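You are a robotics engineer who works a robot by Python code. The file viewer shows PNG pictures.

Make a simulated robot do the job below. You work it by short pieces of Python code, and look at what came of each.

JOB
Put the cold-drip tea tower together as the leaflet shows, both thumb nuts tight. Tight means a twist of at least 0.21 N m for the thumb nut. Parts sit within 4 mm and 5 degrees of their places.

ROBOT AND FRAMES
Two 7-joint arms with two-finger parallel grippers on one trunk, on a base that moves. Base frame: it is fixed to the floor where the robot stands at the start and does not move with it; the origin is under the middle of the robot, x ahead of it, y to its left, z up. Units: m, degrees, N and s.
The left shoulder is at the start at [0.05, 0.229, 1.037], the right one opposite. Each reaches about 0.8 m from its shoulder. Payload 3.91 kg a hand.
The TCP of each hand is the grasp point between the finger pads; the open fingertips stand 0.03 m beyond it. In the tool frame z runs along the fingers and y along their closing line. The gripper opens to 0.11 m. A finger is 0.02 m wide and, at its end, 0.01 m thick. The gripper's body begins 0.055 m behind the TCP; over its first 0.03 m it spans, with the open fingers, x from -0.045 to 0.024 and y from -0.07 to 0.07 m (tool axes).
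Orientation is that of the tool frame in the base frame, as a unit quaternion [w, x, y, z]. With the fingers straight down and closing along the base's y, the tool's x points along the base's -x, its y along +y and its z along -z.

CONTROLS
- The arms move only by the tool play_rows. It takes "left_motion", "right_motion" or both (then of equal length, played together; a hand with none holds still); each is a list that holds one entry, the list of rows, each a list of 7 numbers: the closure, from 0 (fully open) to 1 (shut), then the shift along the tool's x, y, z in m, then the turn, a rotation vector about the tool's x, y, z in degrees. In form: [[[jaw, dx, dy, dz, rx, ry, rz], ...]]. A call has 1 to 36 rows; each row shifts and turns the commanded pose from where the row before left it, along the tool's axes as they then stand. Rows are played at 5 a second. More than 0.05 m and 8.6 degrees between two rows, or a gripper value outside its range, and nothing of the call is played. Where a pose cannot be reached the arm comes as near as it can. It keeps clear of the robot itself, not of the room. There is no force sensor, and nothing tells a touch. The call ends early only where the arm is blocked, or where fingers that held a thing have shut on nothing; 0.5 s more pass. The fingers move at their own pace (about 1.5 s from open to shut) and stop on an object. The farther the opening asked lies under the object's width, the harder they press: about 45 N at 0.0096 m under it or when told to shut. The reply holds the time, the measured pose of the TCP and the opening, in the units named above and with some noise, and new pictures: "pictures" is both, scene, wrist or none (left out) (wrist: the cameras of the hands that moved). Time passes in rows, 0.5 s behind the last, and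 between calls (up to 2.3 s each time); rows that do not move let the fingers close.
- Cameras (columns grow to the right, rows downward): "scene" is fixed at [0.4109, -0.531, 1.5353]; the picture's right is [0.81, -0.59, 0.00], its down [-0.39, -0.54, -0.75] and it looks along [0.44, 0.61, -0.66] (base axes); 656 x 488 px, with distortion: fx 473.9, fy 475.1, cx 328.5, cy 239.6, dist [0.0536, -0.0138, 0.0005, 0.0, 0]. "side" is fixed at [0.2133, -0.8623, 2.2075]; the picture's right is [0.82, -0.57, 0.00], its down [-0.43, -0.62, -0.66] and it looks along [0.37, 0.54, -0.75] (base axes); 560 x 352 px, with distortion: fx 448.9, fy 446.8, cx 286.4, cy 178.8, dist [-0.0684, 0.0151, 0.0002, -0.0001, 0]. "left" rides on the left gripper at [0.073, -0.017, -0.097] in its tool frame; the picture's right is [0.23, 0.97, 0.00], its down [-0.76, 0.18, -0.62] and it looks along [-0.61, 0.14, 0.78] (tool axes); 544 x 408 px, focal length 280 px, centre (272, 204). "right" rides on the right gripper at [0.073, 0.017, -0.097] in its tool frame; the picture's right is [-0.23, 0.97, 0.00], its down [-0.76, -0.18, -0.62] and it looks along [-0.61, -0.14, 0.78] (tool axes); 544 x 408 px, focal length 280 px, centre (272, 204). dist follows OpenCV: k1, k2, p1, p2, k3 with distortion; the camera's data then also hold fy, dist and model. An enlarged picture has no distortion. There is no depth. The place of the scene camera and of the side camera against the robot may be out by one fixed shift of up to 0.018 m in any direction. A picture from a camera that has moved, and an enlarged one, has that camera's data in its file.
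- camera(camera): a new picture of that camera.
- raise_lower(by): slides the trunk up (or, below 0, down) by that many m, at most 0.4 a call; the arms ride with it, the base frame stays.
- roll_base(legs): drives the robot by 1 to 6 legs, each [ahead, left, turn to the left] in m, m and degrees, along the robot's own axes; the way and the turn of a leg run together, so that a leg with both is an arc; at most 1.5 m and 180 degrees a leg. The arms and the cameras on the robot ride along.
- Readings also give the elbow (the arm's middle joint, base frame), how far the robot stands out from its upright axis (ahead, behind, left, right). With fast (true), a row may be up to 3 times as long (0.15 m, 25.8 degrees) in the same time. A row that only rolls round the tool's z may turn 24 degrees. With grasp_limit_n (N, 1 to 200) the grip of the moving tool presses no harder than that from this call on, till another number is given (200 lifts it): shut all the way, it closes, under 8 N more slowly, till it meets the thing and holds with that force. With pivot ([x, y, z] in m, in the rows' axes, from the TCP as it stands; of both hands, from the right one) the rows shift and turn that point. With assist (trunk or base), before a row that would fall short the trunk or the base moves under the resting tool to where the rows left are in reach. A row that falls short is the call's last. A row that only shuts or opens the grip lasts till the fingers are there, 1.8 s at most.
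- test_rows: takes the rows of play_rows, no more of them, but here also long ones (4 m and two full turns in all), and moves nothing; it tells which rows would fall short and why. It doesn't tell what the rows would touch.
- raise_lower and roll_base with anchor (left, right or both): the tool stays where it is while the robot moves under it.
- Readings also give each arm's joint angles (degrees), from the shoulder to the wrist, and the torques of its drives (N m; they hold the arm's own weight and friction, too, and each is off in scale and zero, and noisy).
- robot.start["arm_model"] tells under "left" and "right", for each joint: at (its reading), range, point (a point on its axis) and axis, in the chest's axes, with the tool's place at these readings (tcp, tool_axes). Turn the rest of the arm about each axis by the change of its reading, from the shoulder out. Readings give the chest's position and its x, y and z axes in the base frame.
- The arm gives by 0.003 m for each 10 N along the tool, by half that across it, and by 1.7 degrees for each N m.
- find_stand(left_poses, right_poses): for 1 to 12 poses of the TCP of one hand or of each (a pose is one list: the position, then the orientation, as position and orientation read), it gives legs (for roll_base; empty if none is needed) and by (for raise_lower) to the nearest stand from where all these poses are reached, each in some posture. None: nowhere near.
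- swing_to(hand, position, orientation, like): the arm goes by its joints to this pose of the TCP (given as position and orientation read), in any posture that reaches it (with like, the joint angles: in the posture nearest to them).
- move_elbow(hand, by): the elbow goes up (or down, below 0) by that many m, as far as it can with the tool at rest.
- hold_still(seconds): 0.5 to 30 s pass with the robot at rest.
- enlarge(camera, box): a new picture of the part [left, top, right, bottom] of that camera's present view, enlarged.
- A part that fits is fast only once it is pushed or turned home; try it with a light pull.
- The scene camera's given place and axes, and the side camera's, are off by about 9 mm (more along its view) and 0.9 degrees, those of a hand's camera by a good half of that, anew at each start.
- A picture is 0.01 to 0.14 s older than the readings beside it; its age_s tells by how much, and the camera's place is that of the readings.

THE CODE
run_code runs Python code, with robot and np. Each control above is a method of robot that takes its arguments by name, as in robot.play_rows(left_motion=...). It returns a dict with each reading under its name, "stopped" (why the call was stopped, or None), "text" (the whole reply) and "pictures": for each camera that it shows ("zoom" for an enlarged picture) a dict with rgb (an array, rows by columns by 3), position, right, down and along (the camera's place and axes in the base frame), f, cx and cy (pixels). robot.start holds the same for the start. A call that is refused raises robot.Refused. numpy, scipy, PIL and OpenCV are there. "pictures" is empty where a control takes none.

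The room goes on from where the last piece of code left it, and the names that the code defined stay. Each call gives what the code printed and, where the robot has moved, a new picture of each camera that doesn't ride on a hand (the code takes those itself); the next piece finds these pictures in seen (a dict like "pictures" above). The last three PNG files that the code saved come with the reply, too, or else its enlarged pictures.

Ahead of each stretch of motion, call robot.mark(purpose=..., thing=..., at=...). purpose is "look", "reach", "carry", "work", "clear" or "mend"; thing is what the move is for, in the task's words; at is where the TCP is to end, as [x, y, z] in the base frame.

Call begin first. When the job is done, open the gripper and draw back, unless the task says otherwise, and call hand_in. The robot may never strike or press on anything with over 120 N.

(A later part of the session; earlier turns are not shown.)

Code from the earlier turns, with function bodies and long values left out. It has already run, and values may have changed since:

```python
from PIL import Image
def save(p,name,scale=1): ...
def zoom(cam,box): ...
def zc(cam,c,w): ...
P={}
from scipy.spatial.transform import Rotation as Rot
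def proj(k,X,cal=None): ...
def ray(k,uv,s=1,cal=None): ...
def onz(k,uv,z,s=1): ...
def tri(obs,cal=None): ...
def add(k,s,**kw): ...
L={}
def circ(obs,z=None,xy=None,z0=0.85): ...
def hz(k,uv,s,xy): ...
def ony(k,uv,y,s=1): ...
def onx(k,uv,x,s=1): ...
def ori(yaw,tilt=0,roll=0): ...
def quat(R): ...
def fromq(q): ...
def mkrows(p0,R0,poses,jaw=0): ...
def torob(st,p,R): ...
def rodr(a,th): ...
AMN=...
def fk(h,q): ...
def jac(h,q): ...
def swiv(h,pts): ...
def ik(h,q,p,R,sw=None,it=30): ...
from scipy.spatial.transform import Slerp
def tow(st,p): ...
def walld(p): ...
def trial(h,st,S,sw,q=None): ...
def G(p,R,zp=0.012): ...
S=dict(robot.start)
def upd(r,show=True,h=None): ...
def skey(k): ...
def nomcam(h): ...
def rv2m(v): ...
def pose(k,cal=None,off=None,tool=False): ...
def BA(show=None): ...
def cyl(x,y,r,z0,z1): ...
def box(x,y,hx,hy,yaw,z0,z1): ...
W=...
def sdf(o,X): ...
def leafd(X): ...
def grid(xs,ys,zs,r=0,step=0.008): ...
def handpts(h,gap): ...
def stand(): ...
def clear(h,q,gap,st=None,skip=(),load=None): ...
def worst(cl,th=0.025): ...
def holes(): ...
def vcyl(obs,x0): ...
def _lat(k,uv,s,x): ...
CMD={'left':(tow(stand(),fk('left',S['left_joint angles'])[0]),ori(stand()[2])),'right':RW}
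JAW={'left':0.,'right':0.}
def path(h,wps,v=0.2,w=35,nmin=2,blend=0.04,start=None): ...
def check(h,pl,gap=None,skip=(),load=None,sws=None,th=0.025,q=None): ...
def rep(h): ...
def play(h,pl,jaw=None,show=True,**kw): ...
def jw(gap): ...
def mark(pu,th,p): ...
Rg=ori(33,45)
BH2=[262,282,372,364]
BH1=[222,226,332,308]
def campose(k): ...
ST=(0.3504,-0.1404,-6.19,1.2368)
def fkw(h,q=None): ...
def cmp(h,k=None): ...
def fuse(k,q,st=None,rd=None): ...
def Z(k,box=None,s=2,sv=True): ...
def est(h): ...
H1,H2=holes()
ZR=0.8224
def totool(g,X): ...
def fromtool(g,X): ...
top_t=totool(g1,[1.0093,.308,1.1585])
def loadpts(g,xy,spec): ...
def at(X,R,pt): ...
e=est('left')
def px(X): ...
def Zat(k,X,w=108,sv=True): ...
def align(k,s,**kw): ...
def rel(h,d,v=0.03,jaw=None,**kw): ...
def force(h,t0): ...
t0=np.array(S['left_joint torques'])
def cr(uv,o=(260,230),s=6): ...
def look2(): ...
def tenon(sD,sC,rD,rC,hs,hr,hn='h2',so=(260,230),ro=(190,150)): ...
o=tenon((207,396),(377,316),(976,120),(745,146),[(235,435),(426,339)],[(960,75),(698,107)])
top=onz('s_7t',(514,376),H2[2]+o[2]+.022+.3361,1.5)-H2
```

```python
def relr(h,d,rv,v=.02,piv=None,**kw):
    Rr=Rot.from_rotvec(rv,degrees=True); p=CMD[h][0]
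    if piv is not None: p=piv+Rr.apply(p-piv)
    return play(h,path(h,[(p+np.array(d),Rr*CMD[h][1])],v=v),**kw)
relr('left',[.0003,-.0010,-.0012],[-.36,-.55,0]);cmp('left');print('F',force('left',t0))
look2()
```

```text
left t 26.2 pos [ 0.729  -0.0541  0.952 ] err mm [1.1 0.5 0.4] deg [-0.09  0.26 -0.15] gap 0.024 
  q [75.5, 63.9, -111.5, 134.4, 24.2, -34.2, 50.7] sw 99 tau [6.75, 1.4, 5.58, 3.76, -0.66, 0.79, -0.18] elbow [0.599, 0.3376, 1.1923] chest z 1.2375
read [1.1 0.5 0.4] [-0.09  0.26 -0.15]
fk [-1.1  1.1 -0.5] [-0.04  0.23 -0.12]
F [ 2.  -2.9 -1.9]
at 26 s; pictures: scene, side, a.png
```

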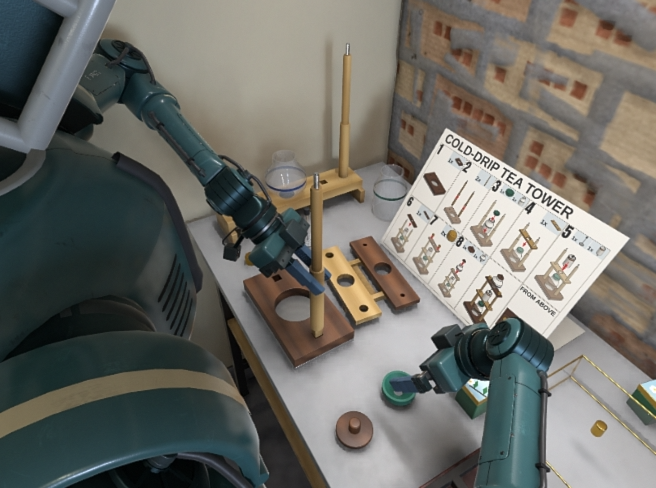

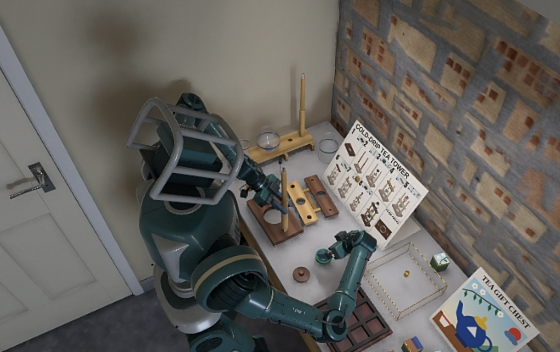

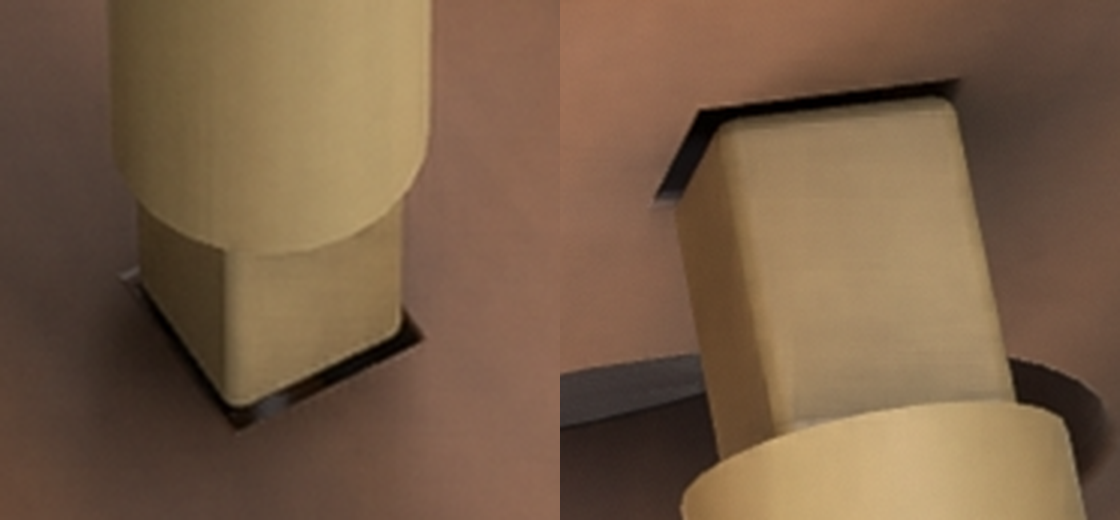

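```python
o=tenon((237,410),(404,329),(951,92),(719,120),[(235,435),(426,339)],[(961,78),(699,110)])
o=tenon((226,398),(396,313),(938,98),(706,124),[(235,435),(426,339)],[(961,78),(699,110)])
```

```text
align s_7 [0.3 0.9] 0.6
align r_7 [1.9 6.6] 0.2
[0.0008 0.0012 0.0006] [-0.0012  0.0014  0.0006] centre [-0.0002  0.0002  0.0006]
align s_7 [0. 0.] 0.6
align r_7 [ 0. -0.] 0.2
[0.0011 0.0031 0.    ] [-0.0006  0.0033  0.    ] centre [0.0002 0.0021 0.    ]
at 26 s; pictures: none, as the robot has not moved
```

```python
mark('carry','first post',CMD['left'][0]+[0,0,-.023])
rel('left',[0.0001,-.0003,-.005],v=.02);print('F',force('left',t0)); ez=(est('left')[0]-CMD['left'][0])[2];print(ez)
if ez<0.002:
    rel('left',[0,0,-.018],v=.02);cmp('left');print('F',force('left',t0))
look2()
```

```text
left t 27.1 pos [ 0.7278 -0.054   0.9466] err mm [-0.2  0.9  0. ] deg [-0.09  0.26 -0.15] gap 0.024 
  q [74.4, 63.7, -111.3, 133.7, 23.0, -33.7, 51.2] sw 99 tau [7.53, 0.38, 5.45, 4.27, -0.58, 0.53, -0.34] elbow [0.6009, 0.3368, 1.1909] chest z 1.2375
F [ 1.5 -2.  -1.7]
-0.0004206328123820269
left t 28.8 pos [ 0.7283 -0.0542  0.9297] err mm [0.3 0.7 1.1] deg [-0.09  0.26 -0.15] gap 0.024 
  q [70.7, 62.7, -110.6, 131.6, 19.1, -32.8, 52.6] sw 99 tau [7.05, 0.64, 4.85, 4.63, -0.69, 0.58, -0.28] elbow [0.5986, 0.3315, 1.1782] chest z 1.2375
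read [0.3 0.7 1.1] [-0.09  0.26 -0.15]
fk [-1.1  1.3 -0.1] [-0.11  0.17 -0.09]
F [ 0.8 -1.7 -1.5]
at 29 s; pictures: scene, side, a.png
```

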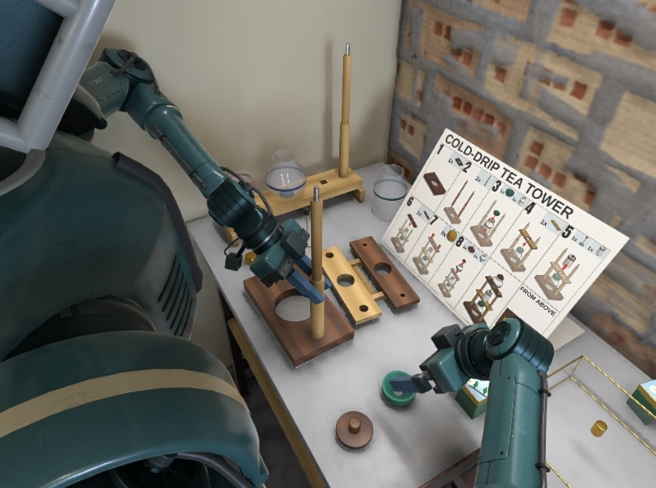

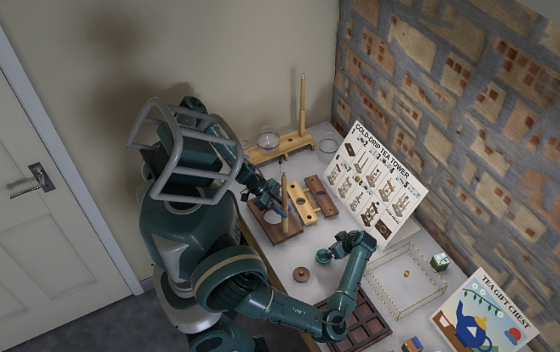

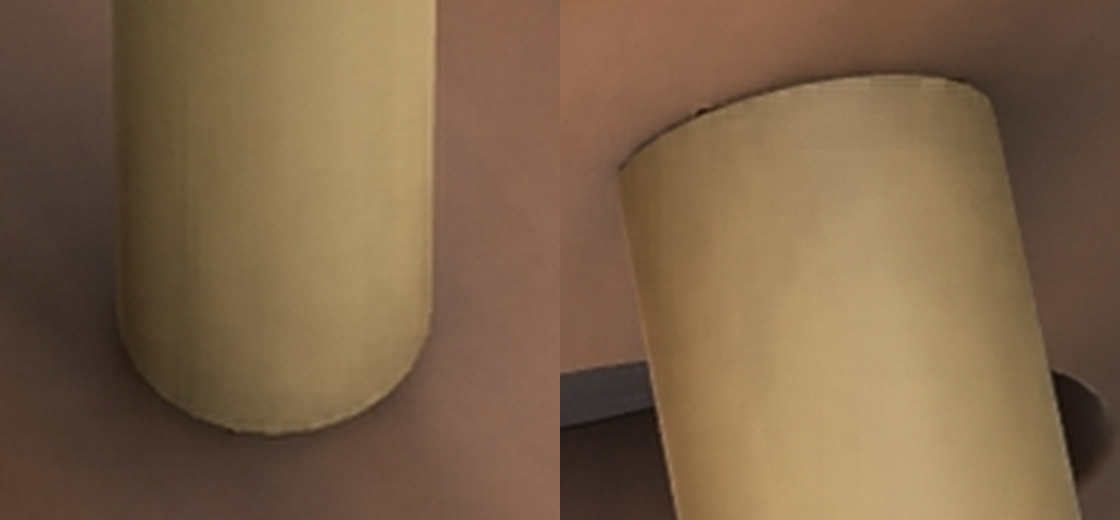

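```python
t0=np.array(S['left_joint torques']); seat=CMD['left']; z0=fkw('left')[0][2]
mark('work','first post',seat[0])
Ry=lambda a:Rot.from_euler('y',a,degrees=True)
play('left',path('left',[(seat[0]-[0,0,.011],seat[1]*Ry(0.9))],v=.02));print('F',force('left',t0),fkw('left')[0][2]-z0)
look2();Image.open('a.png').save('b.png')
play('left',path('left',[(seat[0]+[0,0,.003],seat[1])],v=.02));print('F',force('left',t0),fkw('left')[0][2]-z0)
look2()
```

```text
left t 30.3 pos [ 0.7265 -0.0543  0.9289] err mm [-1.5  0.6 11.3] deg [-0.62 -0.82 -0.36] gap 0.024 
  q [70.1, 62.5, -110.2, 131.4, 18.5, -33.0, 52.5] sw 99 tau [-1.16, 1.19, -2.85, 0.44, 0.61, -1.15, -0.23] elbow [0.6027, 0.3291, 1.1776] chest z 1.2372
F [ -0.3  -1.1 -23.7] -0.0012744446980293977
left t 31.9 pos [ 0.7267 -0.0527  0.932 ] err mm [-1.3  2.2  0.4] deg [ 0.04 -0.17  0.03] gap 0.024 
  q [70.5, 63.1, -110.0, 132.1, 19.3, -33.3, 52.2] sw 99 tau [7.57, 0.9, 4.97, 4.46, -0.54, 0.53, -0.35] elbow [0.5993, 0.3349, 1.1794] chest z 1.2375
F [-0.4  1.   0.6] 0.0028428416579686644
at 32 s; pictures: scene, side, b.png, a.png
```

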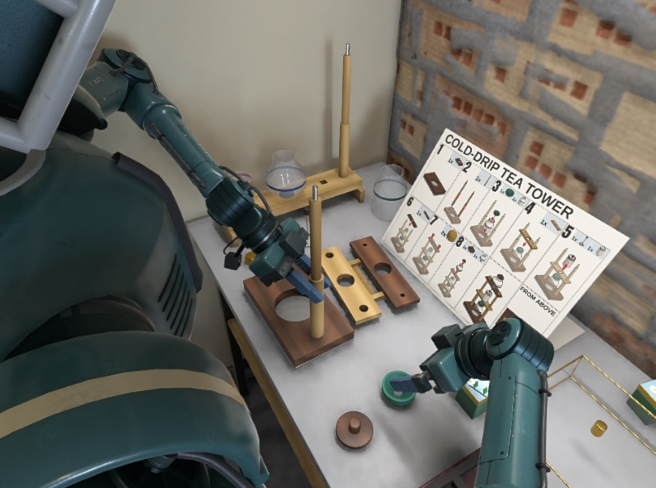

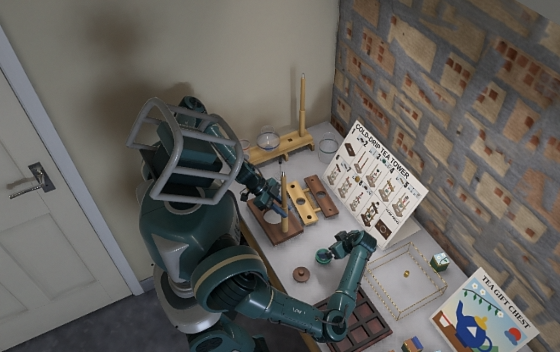

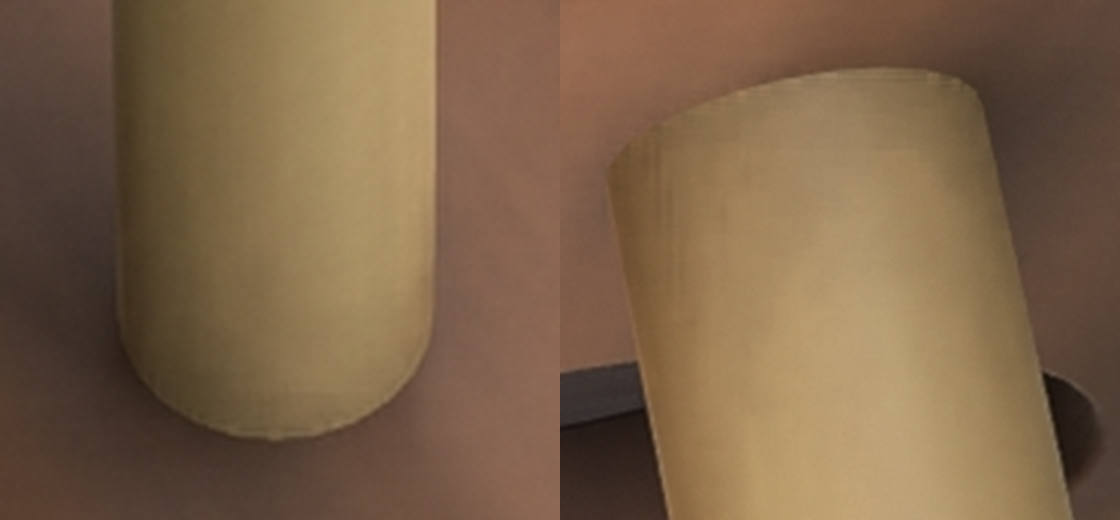

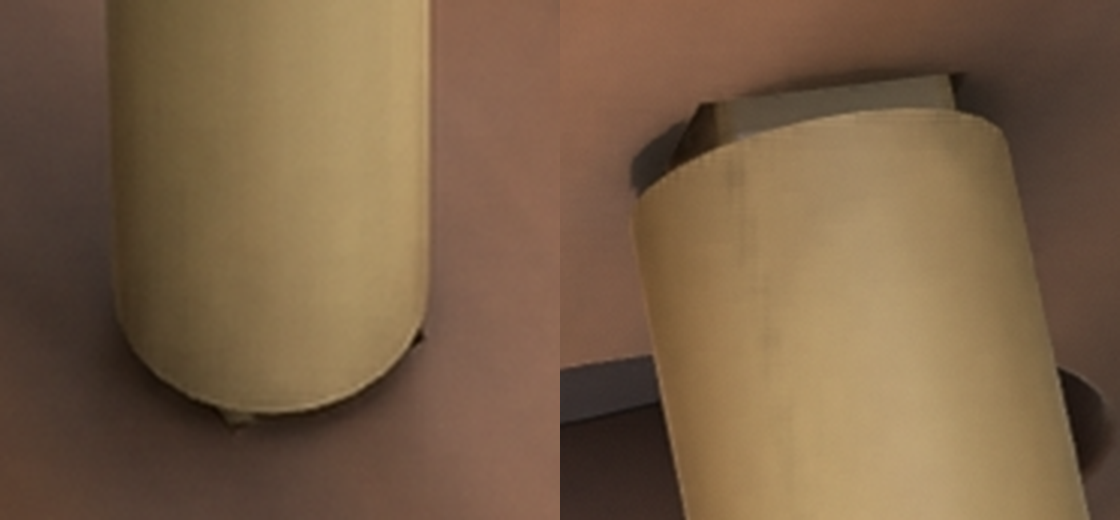

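```python
play('left',path('left',[(seat[0],seat[1]),(seat[0]-[0,0,.021],seat[1]*Ry(1.9))],v=.025,blend=.001));print('F',force('left',t0),fkw('left')[0][2]-z0)
look2();Image.open('a.png').save('b.png'); zs=fkw('left')[0][2]-z0
play('left',path('left',[(seat[0]+[0,0,zs+.0028],seat[1])],v=.03));print('F',force('left',t0),fkw('left')[0][2]-z0)
look2()
```

```text
left t 33.7 pos [ 0.7274 -0.055   0.9256] err mm [-0.6 -0.1 18. ] deg [-1.49 -1.36 -0.27] gap 0.0245 
  q [68.8, 62.2, -109.4, 130.7, 18.0, -32.7, 52.4] sw 99 tau [-4.9, 1.39, -7.54, -2.33, 1.56, -2.06, -0.49] elbow [0.6, 0.3297, 1.1741] chest z 1.2362
F [ -0.8  -2.2 -37.7] -0.005211655589375974
left t 35.5 pos [ 0.7276 -0.0542  0.9265] err mm [-0.4  0.7  0.3] deg [ 0.04 -0.05 -0.12] gap 0.0239 
  q [70.9, 62.5, -111.0, 131.4, 18.4, -32.8, 53.1] sw 100 tau [6.89, 1.1, 4.23, 4.94, -0.51, 0.55, -0.27] elbow [0.6006, 0.3305, 1.1778] chest z 1.2372
F [-2.   1.8  0.8] -0.0010108792626372098
at 35 s; pictures: scene, side, b.png, a.png
```

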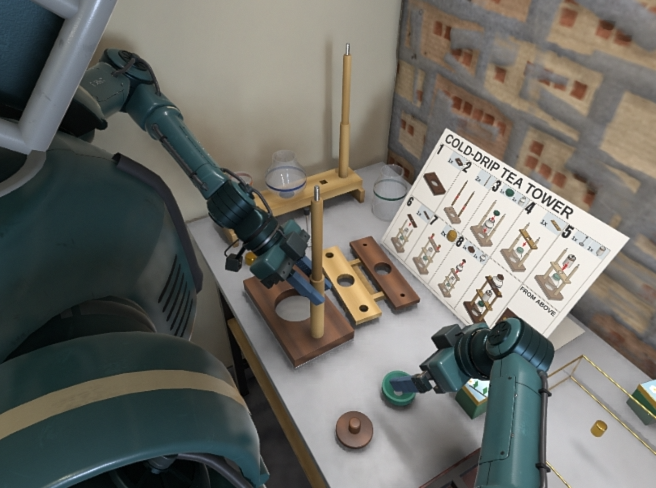

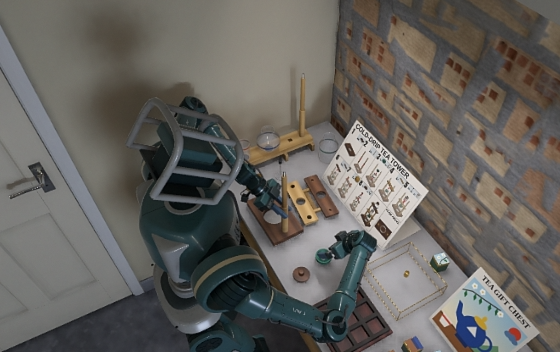

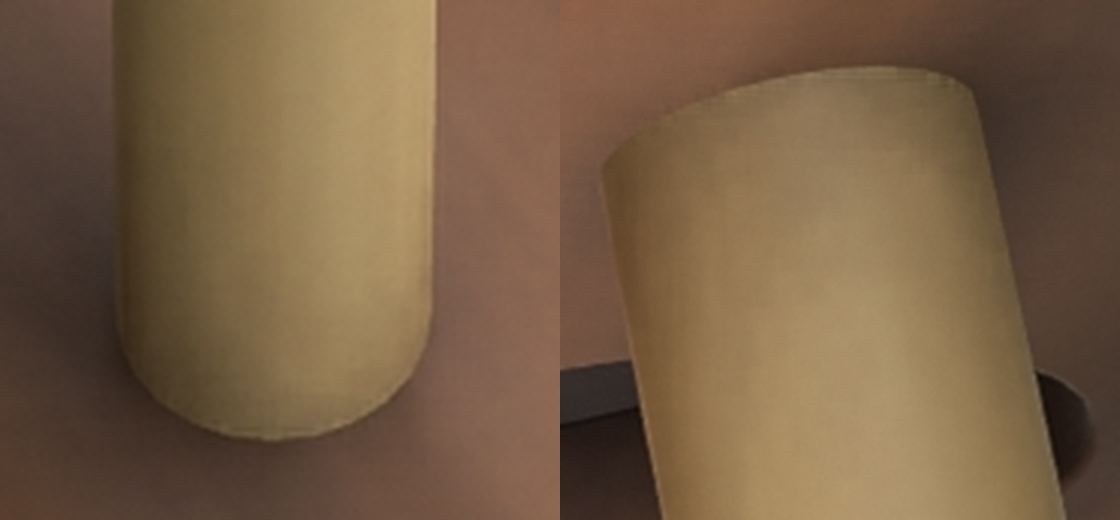

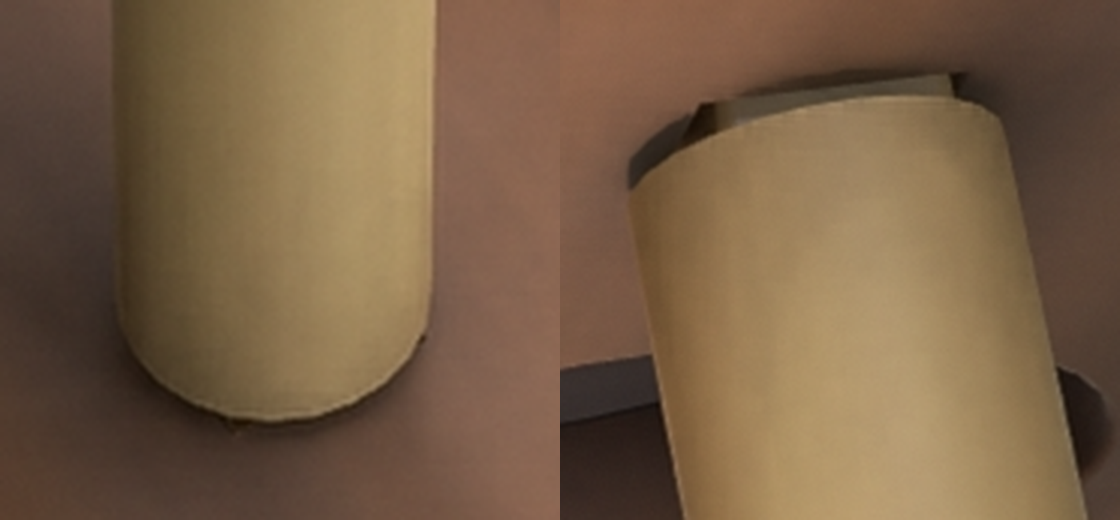

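```python
rel('left',[0,0,-.003],v=.02)
mark('clear','first post',CMD['left'][0]+[-.025,.04,.02])
play('left',[CMD['left']],jw(.06),show=False)
W['post1']=[cyl(H2[0],H2[1],.0125,.79,.943),cyl(H2[0],H2[1],.009,.94,1.129)]
W['post2']=[cyl(1.069,.301,.0125,.82,.973),cyl(1.069,.301,.009,.97,1.158)]
p2=np.array([1.0688,.301,.95])
c0=CMD['left']
pl=path('left',[(c0[0]+[-.022,.045,.01],c0[1]),(np.array([.76,.08,1.0]),ori(-35,45)),(np.array([.95,.22,1.02]),ori(20,45)),G(p2,Rg,.06),G(p2,Rg)],v=.18,blend=.02)
check('left',pl,.06,th=.03)
```

```text
left t 36.1 pos [ 0.7259 -0.0552  0.9258] err mm [-2.1 -0.3  2.6] deg [ 0.04 -0.05 -0.12] gap 0.0239 
  q [70.3, 62.3, -110.8, 131.1, 17.9, -32.7, 53.3] sw 100 tau [6.9, 1.78, 4.28, 4.53, -0.49, 0.41, -0.24] elbow [0.6016, 0.3316, 1.1745] chest z 1.2373
sw None n 20 margin 6 err 0.000 [  80.   47. -104.   54.   51.  -45.   72.] {'body-post2': (9, 19), 'fore-wall': (11, 6), 'body-post1': (13, 0), 'fing-post1': (15, 1), 'fing-post2': (17, 19)}
every row is in reach
at 38 s; pictures: scene, side
```

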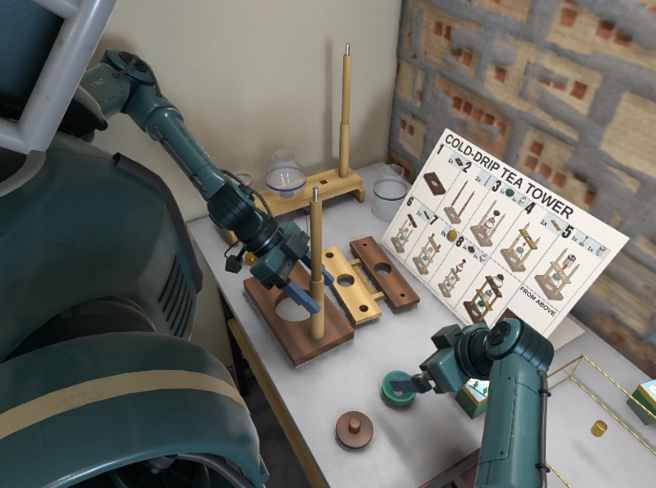

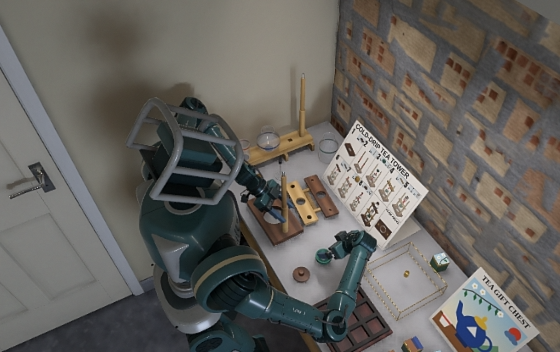

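```python
def check(h,pl,gap=None,skip=(),load=None,sws=None,th=0.025,q=None,test=False):
    st=ST; q0=np.array(q if q is not None else S[h+'_joint angles']); gap=gap or S[h+'_finger_gap']
    for sw in sws or [None]:
        q=q0.copy(); cl=[];mm=(999,0,0);em=0
        for i,(p,R) in enumerate(pl):
            q,e=ik(h,q,*torob(st,p,R),sw); cl.append(clear(h,q,gap,st,skip,load)); m=np.minimum(q-AMN[h]['rng'][:,0],AMN[h]['rng'][:,1]-q); mm=min(mm,(round(m.min()),int(m.argmin())+1,i));em=max(e,em)
        print('sw',round(swiv(h,fk(h,q)[2])),'n',len(pl),'margin',mm,'err %.3f'%em,np.round(q),worst(cl,th))
    if test: print(robot.test_rows(**{h+'_motion':[mkrows(*CMD[h],pl[:36],JAW[h])]})['text'])
    return q
for yaw in (30,40):
    Rg=ori(yaw,45);gp=G(p2,Rg)
    pl=path('left',[(c0[0]+[-.018,.045,0.005],c0[1]),(np.array([.82,.04,.97]),ori(-20,45)),(np.array([.98,.21,1.0]),ori(25,45)),G(p2,Rg,.055),gp],v=.18,blend=.02)
    q=check('left',pl,.06,th=.035)
    Rp=ori(yaw+1.3,45); sh_n=totool(gp,[p2[0],p2[1],ZR]); tg=at(H1+[0,0,.0245],Rp,sh_n)
    ldp=loadpts(gp,p2,[(z,.011) for z in np.linspace(ZR-.011,1.15,30)])
    pl2=path('left',[(gp[0]+[0,0,.05],Rg),(np.array([.98,.16,1.01]),Rg),(np.array([.85,.10,1.0]),Rp),(tg[0]+[0,0,.02],Rp),tg],v=.16,blend=.02,start=gp)
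    q=check('left',pl2,.025,th=.035,q=q,skip=['post2'],load=ldp)
```

```text
sw 89 n 20 margin (10, 4, 2) err 0.000 [ 77.  48. -95.  55.  48. -45.  67.] {'fing-post1': (2, 3), 'body-post2': (9, 19), 'body-post1': (13, 0), 'fing-post2': (17, 19), 'fore-wall': (28, 3)}
sw 98 n 18 margin (5, 4, 15) err 0.000 [  69.   61. -107.  138.   18. -100.  123.] {'load-rack': (-16, 0), 'load-base': (2, 17), 'wrist-post1': (32, 12)}
sw 89 n 20 margin (10, 4, 2) err 0.000 [ 76.  44. -94.  51.  45. -52.  76.] {'fing-post1': (2, 3), 'body-post2': (9, 19), 'body-post1': (13, 0), 'fing-post2': (17, 19), 'fore-wall': (28, 3)}
sw 98 n 18 margin (7, 6, 15) err 0.000 [  70.   56. -105.  135.   25. -108.  131.] {'load-rack': (-16, 0), 'load-base': (2, 17), 'wrist-post1': (12, 12), 'fore-post1': (22, 12), 'cam-post1': (30, 12)}
at 38 s; pictures: none, as the robot has not moved
```

```python
Rg=ori(30,45);gp=G(p2,Rg)
pl=path('left',[(c0[0]+[-.026,.046,0.003],c0[1]),(np.array([.745,.025,.94]),ori(-45,45)),(np.array([.84,.07,.975]),ori(-15,45)),(np.array([.98,.21,1.0]),ori(25,45)),G(p2,Rg,.055),gp],v=.17,blend=.015)
q=check('left',pl,.06,th=.035,test=True)
Rp=ori(31.3,45); sh_n=totool(gp,[p2[0],p2[1],ZR]); tg=at(H1+[0,0,.0255],Rp,sh_n)
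ldp=loadpts(gp,p2,[(z,.011) for z in np.linspace(ZR-.011,1.15,30)])
pl2=path('left',[(gp[0]+[0,0,.04],Rg)],v=.07,start=gp)[:-1]
pl2+=path('left',[(gp[0]+[-.01,-.01,.07],Rg),(np.array([.98,.19,1.05]),Rg),(np.array([.83,.16,1.04]),Rp),(tg[0]+[0,0,.04],Rp),tg],v=.16,blend=.02,start=pl2[-1])
q=check('left',pl2,.025,th=.035,q=q,skip=['post2','rack'],load=ldp)
```

```text
sw 90 n 20 margin (9, 4, 2) err 0.000 [ 77.  48. -97.  55.  49. -45.  68.] {'body-post2': (9, 19), 'body-post1': (13, 0), 'fing-post1': (16, 3), 'fing-post2': (17, 19), 'fore-wall': (22, 4)}
every row is in reach
sw 99 n 23 margin (2, 4, 19) err 0.000 [  71.   60. -109.  139.   19. -100.  124.] {'load-base': (3, 22), 'load-filt': (32, 14), 'fore-wall': (34, 16)}
at 38 s; pictures: scene, side
```

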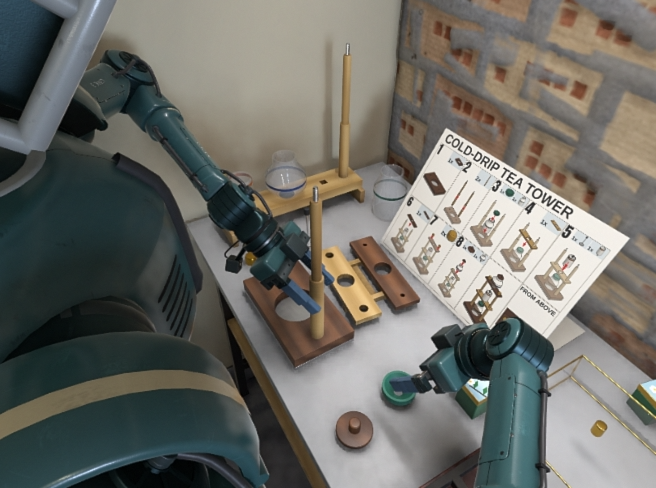

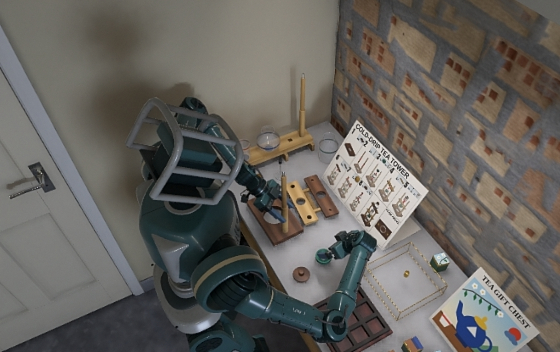

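```python
mark('reach','second post',gp[0])
play('left',pl);cmp('left')
er=gp[1].inv().apply(est('left')[0]-gp[0]);print(er)
Z('l_8',s=1)
if abs(er[1])<.002:
    play('left',[gp],1.0);cmp('left'); g2=est('left')
```

```text
left t 42.3 pos [1.0614 0.2977 0.9577] err mm [-0.1  0.9 -0.8] deg [-0.01 -0.02 -0.28] gap 0.0599 
  q [77.1, 48.3, -96.5, 54.8, 49.2, -44.4, 66.8] sw 89 tau [13.51, 1.99, 5.04, 1.06, -0.85, 0.46, -0.2] elbow [0.6623, 0.2747, 1.1828] chest z 1.2373
read [-0.1  0.9 -0.8] [-0.01 -0.02 -0.28]
fk [-0.2  1.6 -0.3] [-0.05  0.06 -0.24]
[-0.0001  0.0013  0.0007]
left t 43.3 pos [1.0621 0.2968 0.9582] err mm [ 0.6  0.  -0.3] deg [-0.13 -0.09  0.05] gap 0.0238 
  q [77.0, 48.3, -96.4, 55.1, 48.8, -44.7, 67.4] sw 89 tau [13.86, 1.67, 4.82, 0.29, -0.69, 0.4, -0.25] elbow [0.6623, 0.2747, 1.1828] chest z 1.2373
read [ 0.6  0.  -0.3] [-0.13 -0.09  0.05]
fk [-0.8  0.4 -0.8] [-0.08  0.03 -0.02]
at 43 s; pictures: scene, side, l_8.png
```

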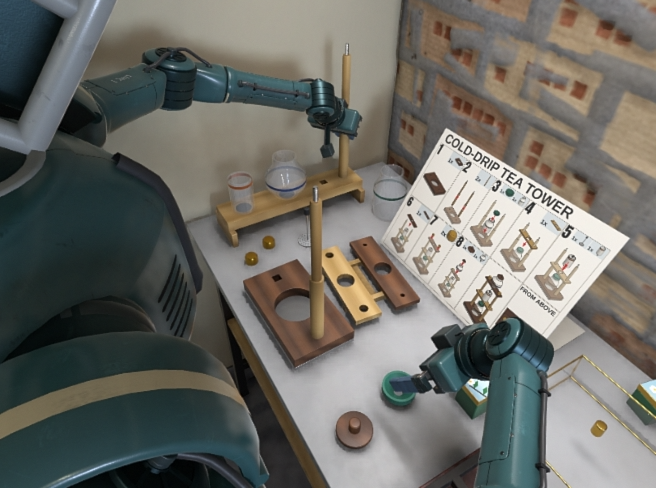

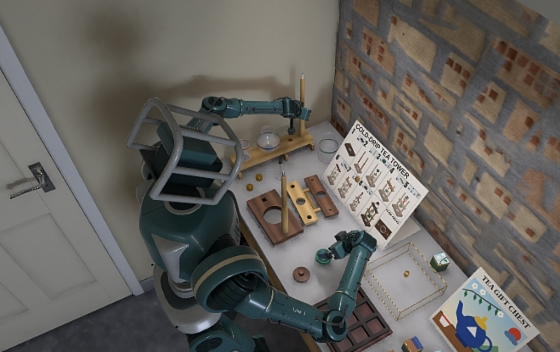

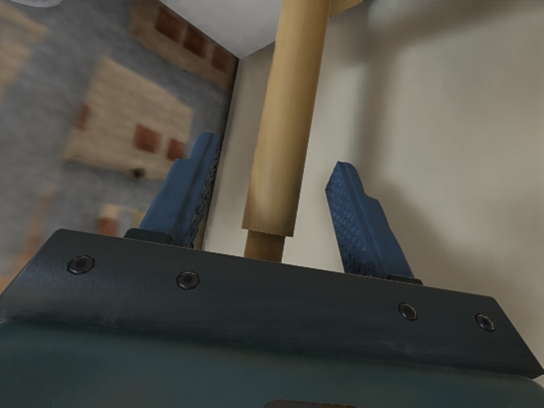

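```python
def path(h,wps,v=0.2,w=35,nmin=2,blend=0.04,start=None):
    p0,R0=start or CMD[h]; ps=np.array([p0]+[a for a,b in wps],float); Rs=Rot.concatenate([R0]+[b for a,b in wps]); v=np.broadcast_to(np.array(v,float),len(wps))
    d=np.maximum(np.linalg.norm(np.diff(ps,axis=0),axis=1)/v,np.degrees((Rs[:-1].inv()*Rs[1:]).magnitude())/w); d=np.maximum(d,1e-6)
    s=np.r_[0,np.cumsum(d)]; Tt=s[-1]; ta=min(0.5,Tt); n=max(nmin,int(np.ceil((Tt+ta)/0.2)))
    t=(np.arange(n)+.5)/n*(Tt+ta); vel=np.minimum(1,np.minimum(t,Tt+ta-t)/ta); u=np.cumsum(vel);u=np.clip(u/u[-1]*Tt,0,Tt)
    sl=Slerp(s,Rs); out=[]
    for x in u:
        b=min(blend/v.max(),x,Tt-x); xs=np.clip(x+np.linspace(-b,b,9),0,Tt)
        out.append((np.array([np.interp(xs,s,ps[:,i]).mean() for i in range(3)]),sl(xs).mean()))
    return out
def up(g,dz,dx=0,dy=0): return (g[0]+[dx,dy,dz],g[1])
tg=at(H1+[0,0,.0250],Rp,sh_n)
pl2=path('left',[up(gp,.04),(np.array([.98,.19,1.04]),Rg),(np.array([.84,.15,1.025]),Rp),up(tg,.018),tg],v=[.06,.16,.16,.14,.025],blend=.025)
check('left',pl2,.025,th=.035,skip=['post2','rack'],load=ldp)
mark('carry','second post',tg[0]-[0,0,.025])
play('left',pl2);cmp('left'); t0=np.array(S['left_joint torques'])
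def look1():
    Z('s_7',BH1,sv=False);Z('r_7',[275,170,365,238],sv=False)
    global SO,RO
    SO=tuple(int(v) for v in proj('s_7',H1)-[70,85]);RO=tuple(int(v) for v in proj('r_7',H1)-[85,55])
    im=Image.new('RGB',(1120,520));im.paste(Image.fromarray(P['s_7']['rgb']).crop(SO+(SO[0]+140,SO[1]+130)).resize((560,520),Image.LANCZOS),(0,0));im.paste(Image.fromarray(P['r_7']['rgb']).crop(RO+(RO[0]+186,RO[1]+173)).resize((560,520),Image.LANCZOS),(560,0));im.save('a.png')
look1();Zat('s_8t',H1+[0,0,.361]);print(proj('s_8t',H1+[0,0,.361])*1.5)
```

```text
sw 98 n 23 margin (4, 4, 17) err 0.000 [  70.   60. -108.  138.   19. -100.  123.] {'load-base': (3, 22), 'load-filt': (26, 11)}
left t 48.3 pos [0.7371 0.1061 0.9533] err mm [-2.4  0.3  0. ] deg [ 0.32 -0.1  -0.15] gap 0.024 
  q [69.6, 60.8, -107.5, 138.9, 18.0, -100.7, 122.7] sw 98 tau [6.53, 1.4, 4.27, 3.33, -1.09, -0.2, -0.28] elbow [0.6091, 0.3262, 1.1712] chest z 1.2372
read [-2.4  0.3  0. ] [ 0.32 -0.1  -0.15]
fk [-2.1  1.3  0.3] [ 0.23 -0.06 -0.13]
[496.5919 362.3206]
at 48 s; pictures: scene, side, a.png, s_8t.png
```

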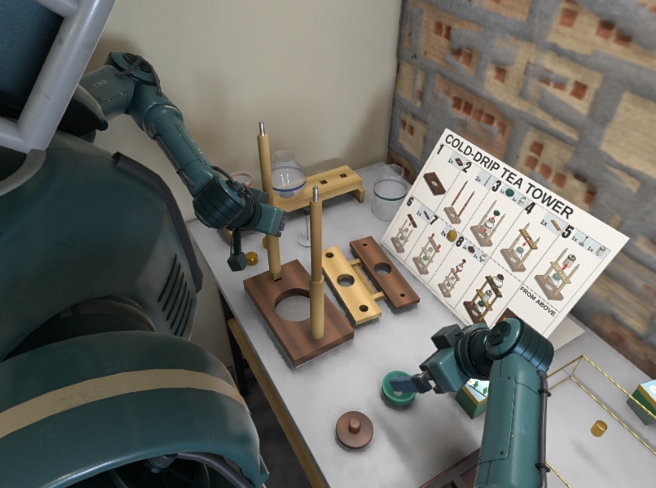

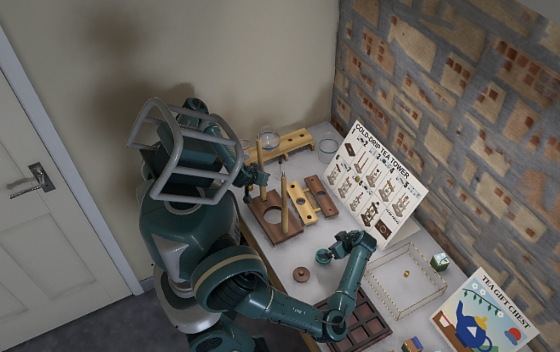

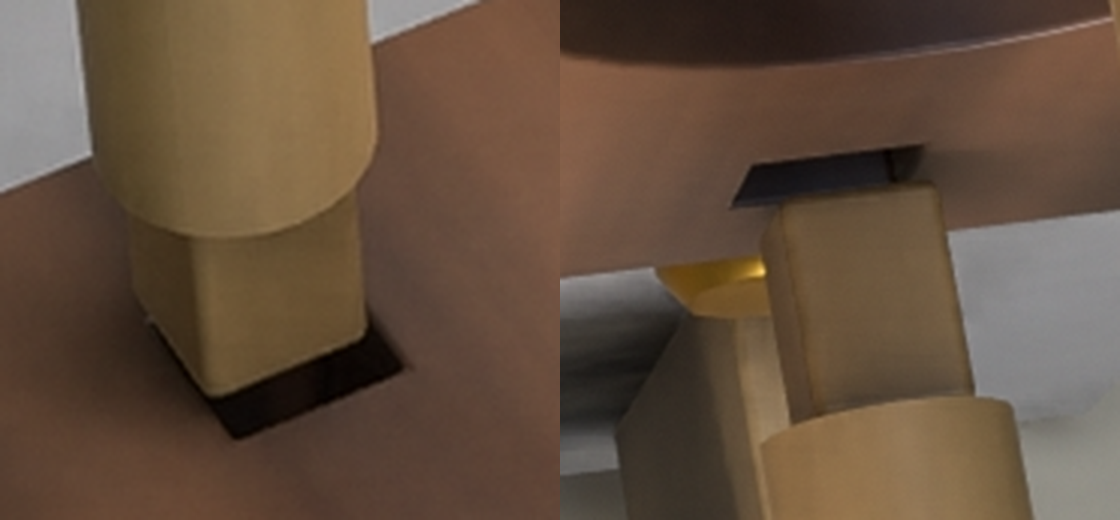

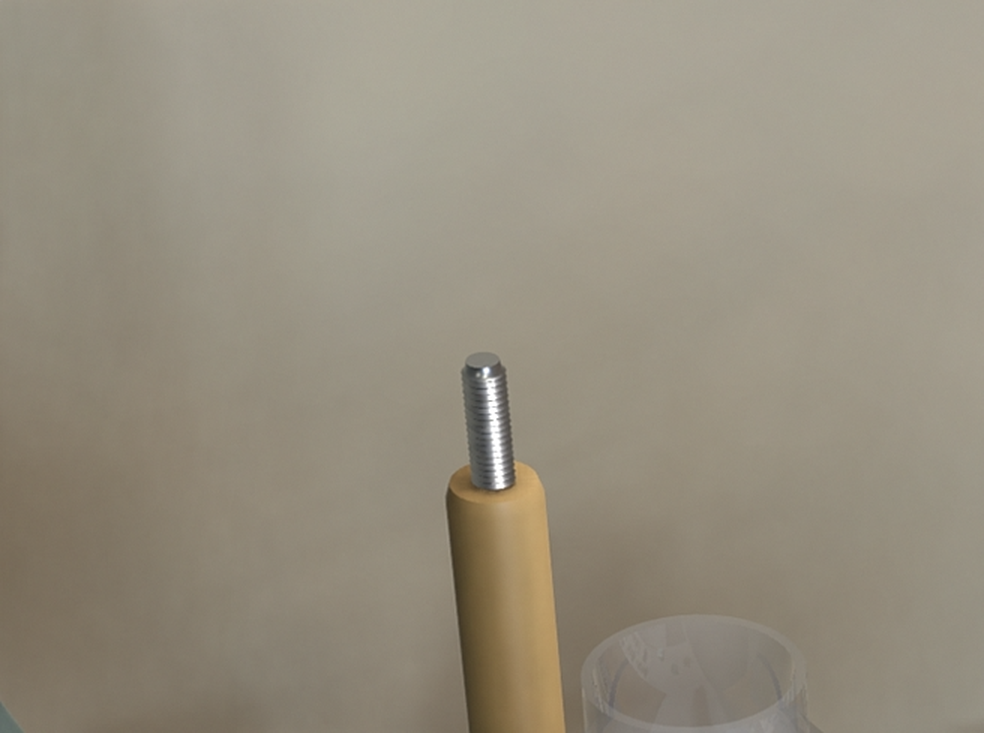

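```python
o=tenon((211,401),(368,335),(933,180),(779,200),[(236,441),(407,368)],[(927,143),(751,164)],'h1',SO,RO)
top=onz('s_8t',(483,359),H1[2]+o[2]+.358,1.5)-H1;print(top)
if np.abs(o[:2]).max()<.004:
    rel('left',[-o[0],-o[1],-(o[2]-.001)],v=.02);print('F',force('left',t0));cmp('left');look1()
```

```text
align s_7 [-0.2  0.4] 0.9
align r_7 [3.  2.8] 0.2
[-0.0003  0.0027  0.003 ] [-0.0024  0.0028  0.0033] centre [-0.0014  0.0017  0.0032]
[-0.0015  0.0022  0.3612]
left t 49.0 pos [0.7384 0.1049 0.9522] err mm [-2.5  0.8  1.1] deg [ 0.32 -0.1  -0.15] gap 0.024 
  q [69.3, 60.2, -107.5, 138.3, 17.9, -100.7, 122.9] sw 98 tau [6.17, 0.56, 4.62, 3.69, -0.95, -0.46, -0.19] elbow [0.6114, 0.3204, 1.1736] chest z 1.2372
F [-2.2  0.   2. ]
read [-2.5  0.8  1.1] [ 0.32 -0.1  -0.15]
fk [-2.2  1.3 -0.2] [ 0.26 -0.04 -0.09]
at 49 s; pictures: scene, side, a.png
```

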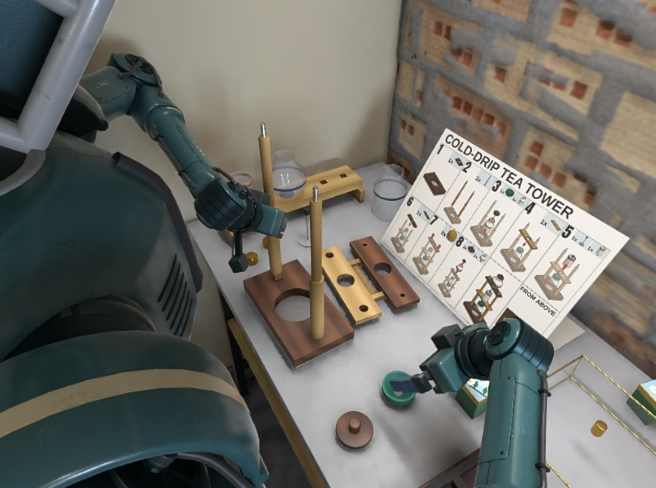

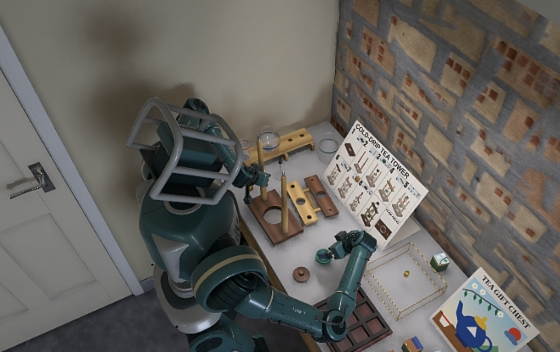

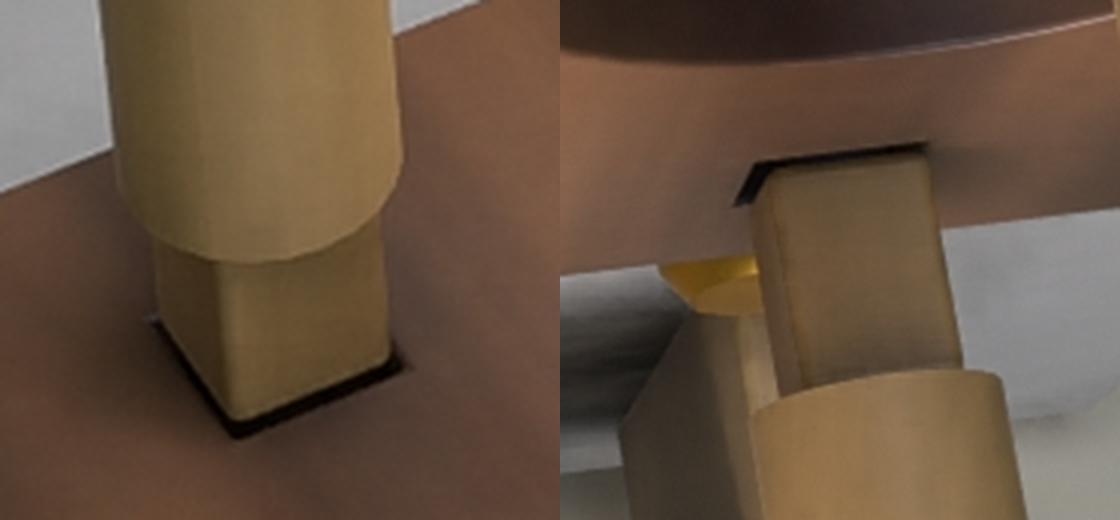

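```python
rel('left',[0.0001,0,-.005],v=.02);print('F',force('left',t0)); ez=(est('left')[0]-CMD['left'][0])[2];print(ez)
if ez<0.002:
    seat=up(CMD['left'],-.018)
    mark('work','second post',seat[0])
    play('left',path('left',[seat,(seat[0]-[0,0,.013],seat[1]*Ry(1.0))],v=.025,blend=.001));print('F',force('left',t0));z0=fkw('left')[0][2];print(z0-seat[0][2])
    look1();Image.open('a.png').save('b.png')
    play('left',path('left',[(np.r_[seat[0][:2],z0+.0025],seat[1])],v=.025));print('F',force('left',t0),fkw('left')[0][2]-z0)
look1()
```

```text
left t 49.9 pos [0.7386 0.1036 0.9461] err mm [-2.4 -0.5  0. ] deg [ 0.32 -0.1  -0.15] gap 0.024 
  q [68.6, 59.9, -107.8, 137.5, 17.1, -100.1, 123.2] sw 98 tau [6.79, 1.56, 3.62, 3.91, -0.98, -0.16, -0.27] elbow [0.6108, 0.3219, 1.1682] chest z 1.2372
F [-1.3 -0.4  0.5]
-0.0006635050092637096
left t 51.9 pos [0.7392 0.1031 0.9281] err mm [-1.8 -1.  13. ] deg [ 0.86 -1.33  0.04] gap 0.0241 
  q [67.5, 58.2, -110.2, 134.6, 14.9, -98.6, 125.3] sw 99 tau [-2.66, -1.89, -2.21, 1.23, 1.79, 3.4, 0.08] elbow [0.6162, 0.3155, 1.1662] chest z 1.2382
F [  2.3  -6.2 -32. ]
-0.0022132427889776096
left t 53.4 pos [0.7408 0.104  0.9279] err mm [-0.2 -0.1 -0.5] deg [ 0.03 -0.08  0.23] gap 0.0241 
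  q [67.5, 58.6, -109.7, 135.0, 15.2, -98.6, 125.1] sw 99 tau [6.44, 1.25, 4.74, 4.01, -1.02, -0.29, -0.21] elbow [0.6129, 0.3149, 1.1627] chest z 1.2365
F [-1.9 -0.6  2. ] 0.002338158318108685
at 53 s; pictures: scene, side, b.png, a.png
```

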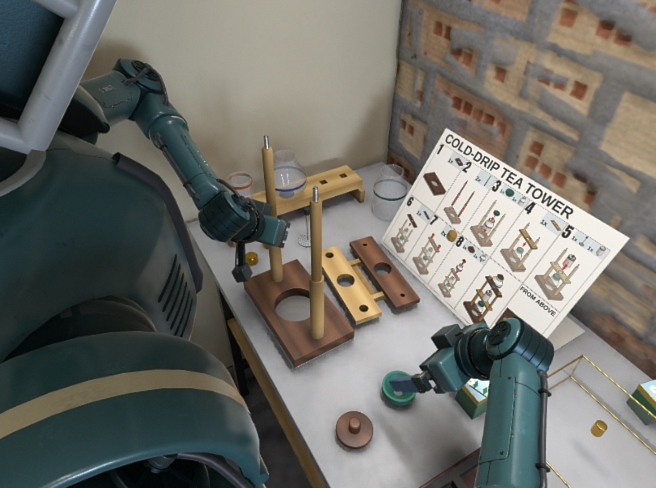

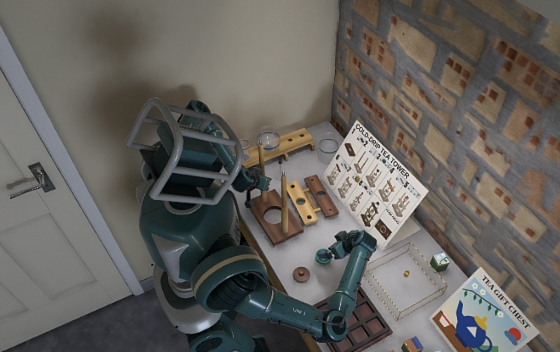

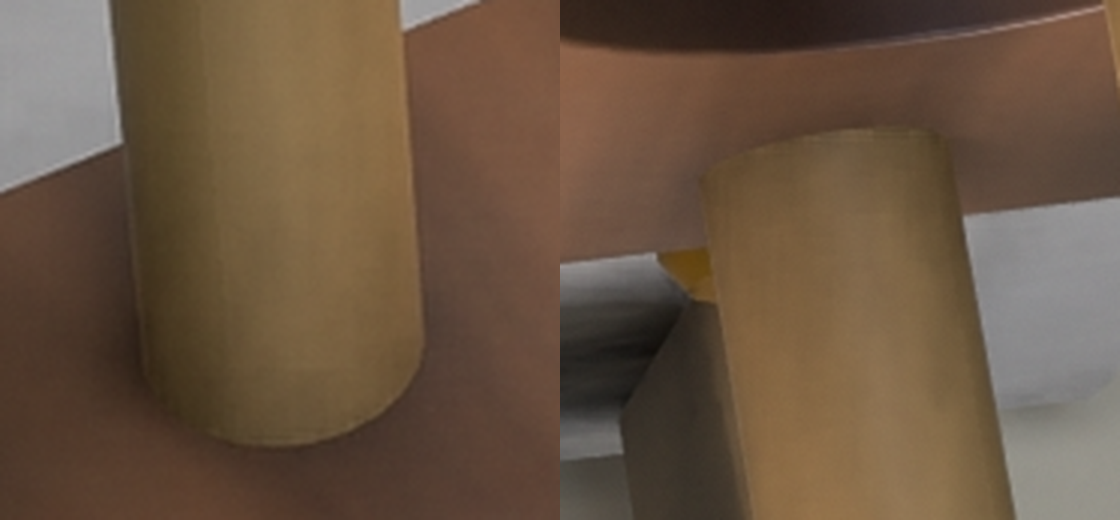

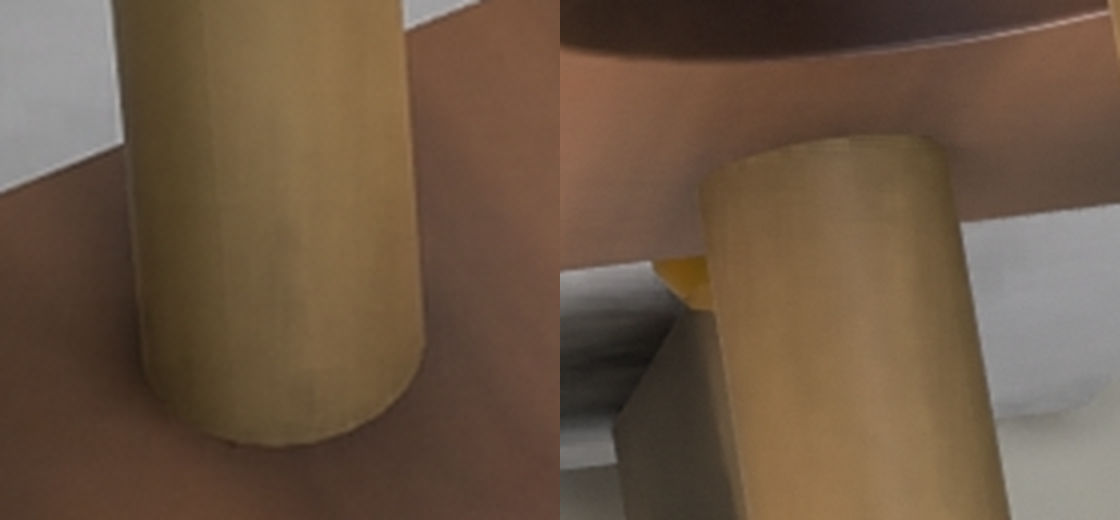

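```python
rel('left',[0,0,.0017],v=.02);print('F',force('left',t0));look1()
```

```text
left t 54.0 pos [0.7422 0.1065 0.93  ] err mm [ 1.2  2.4 -0.1] deg [-0.    0.02  0.24] gap 0.0241 
  q [67.6, 58.9, -109.6, 135.2, 15.4, -98.4, 124.9] sw 99 tau [7.62, 2.3, 4.88, 4.46, -0.89, -0.3, -0.32] elbow [0.6143, 0.319, 1.1627] chest z 1.2367
F [-2.8 -0.5  3.1]
at 54 s; pictures: scene, side, a.png
```

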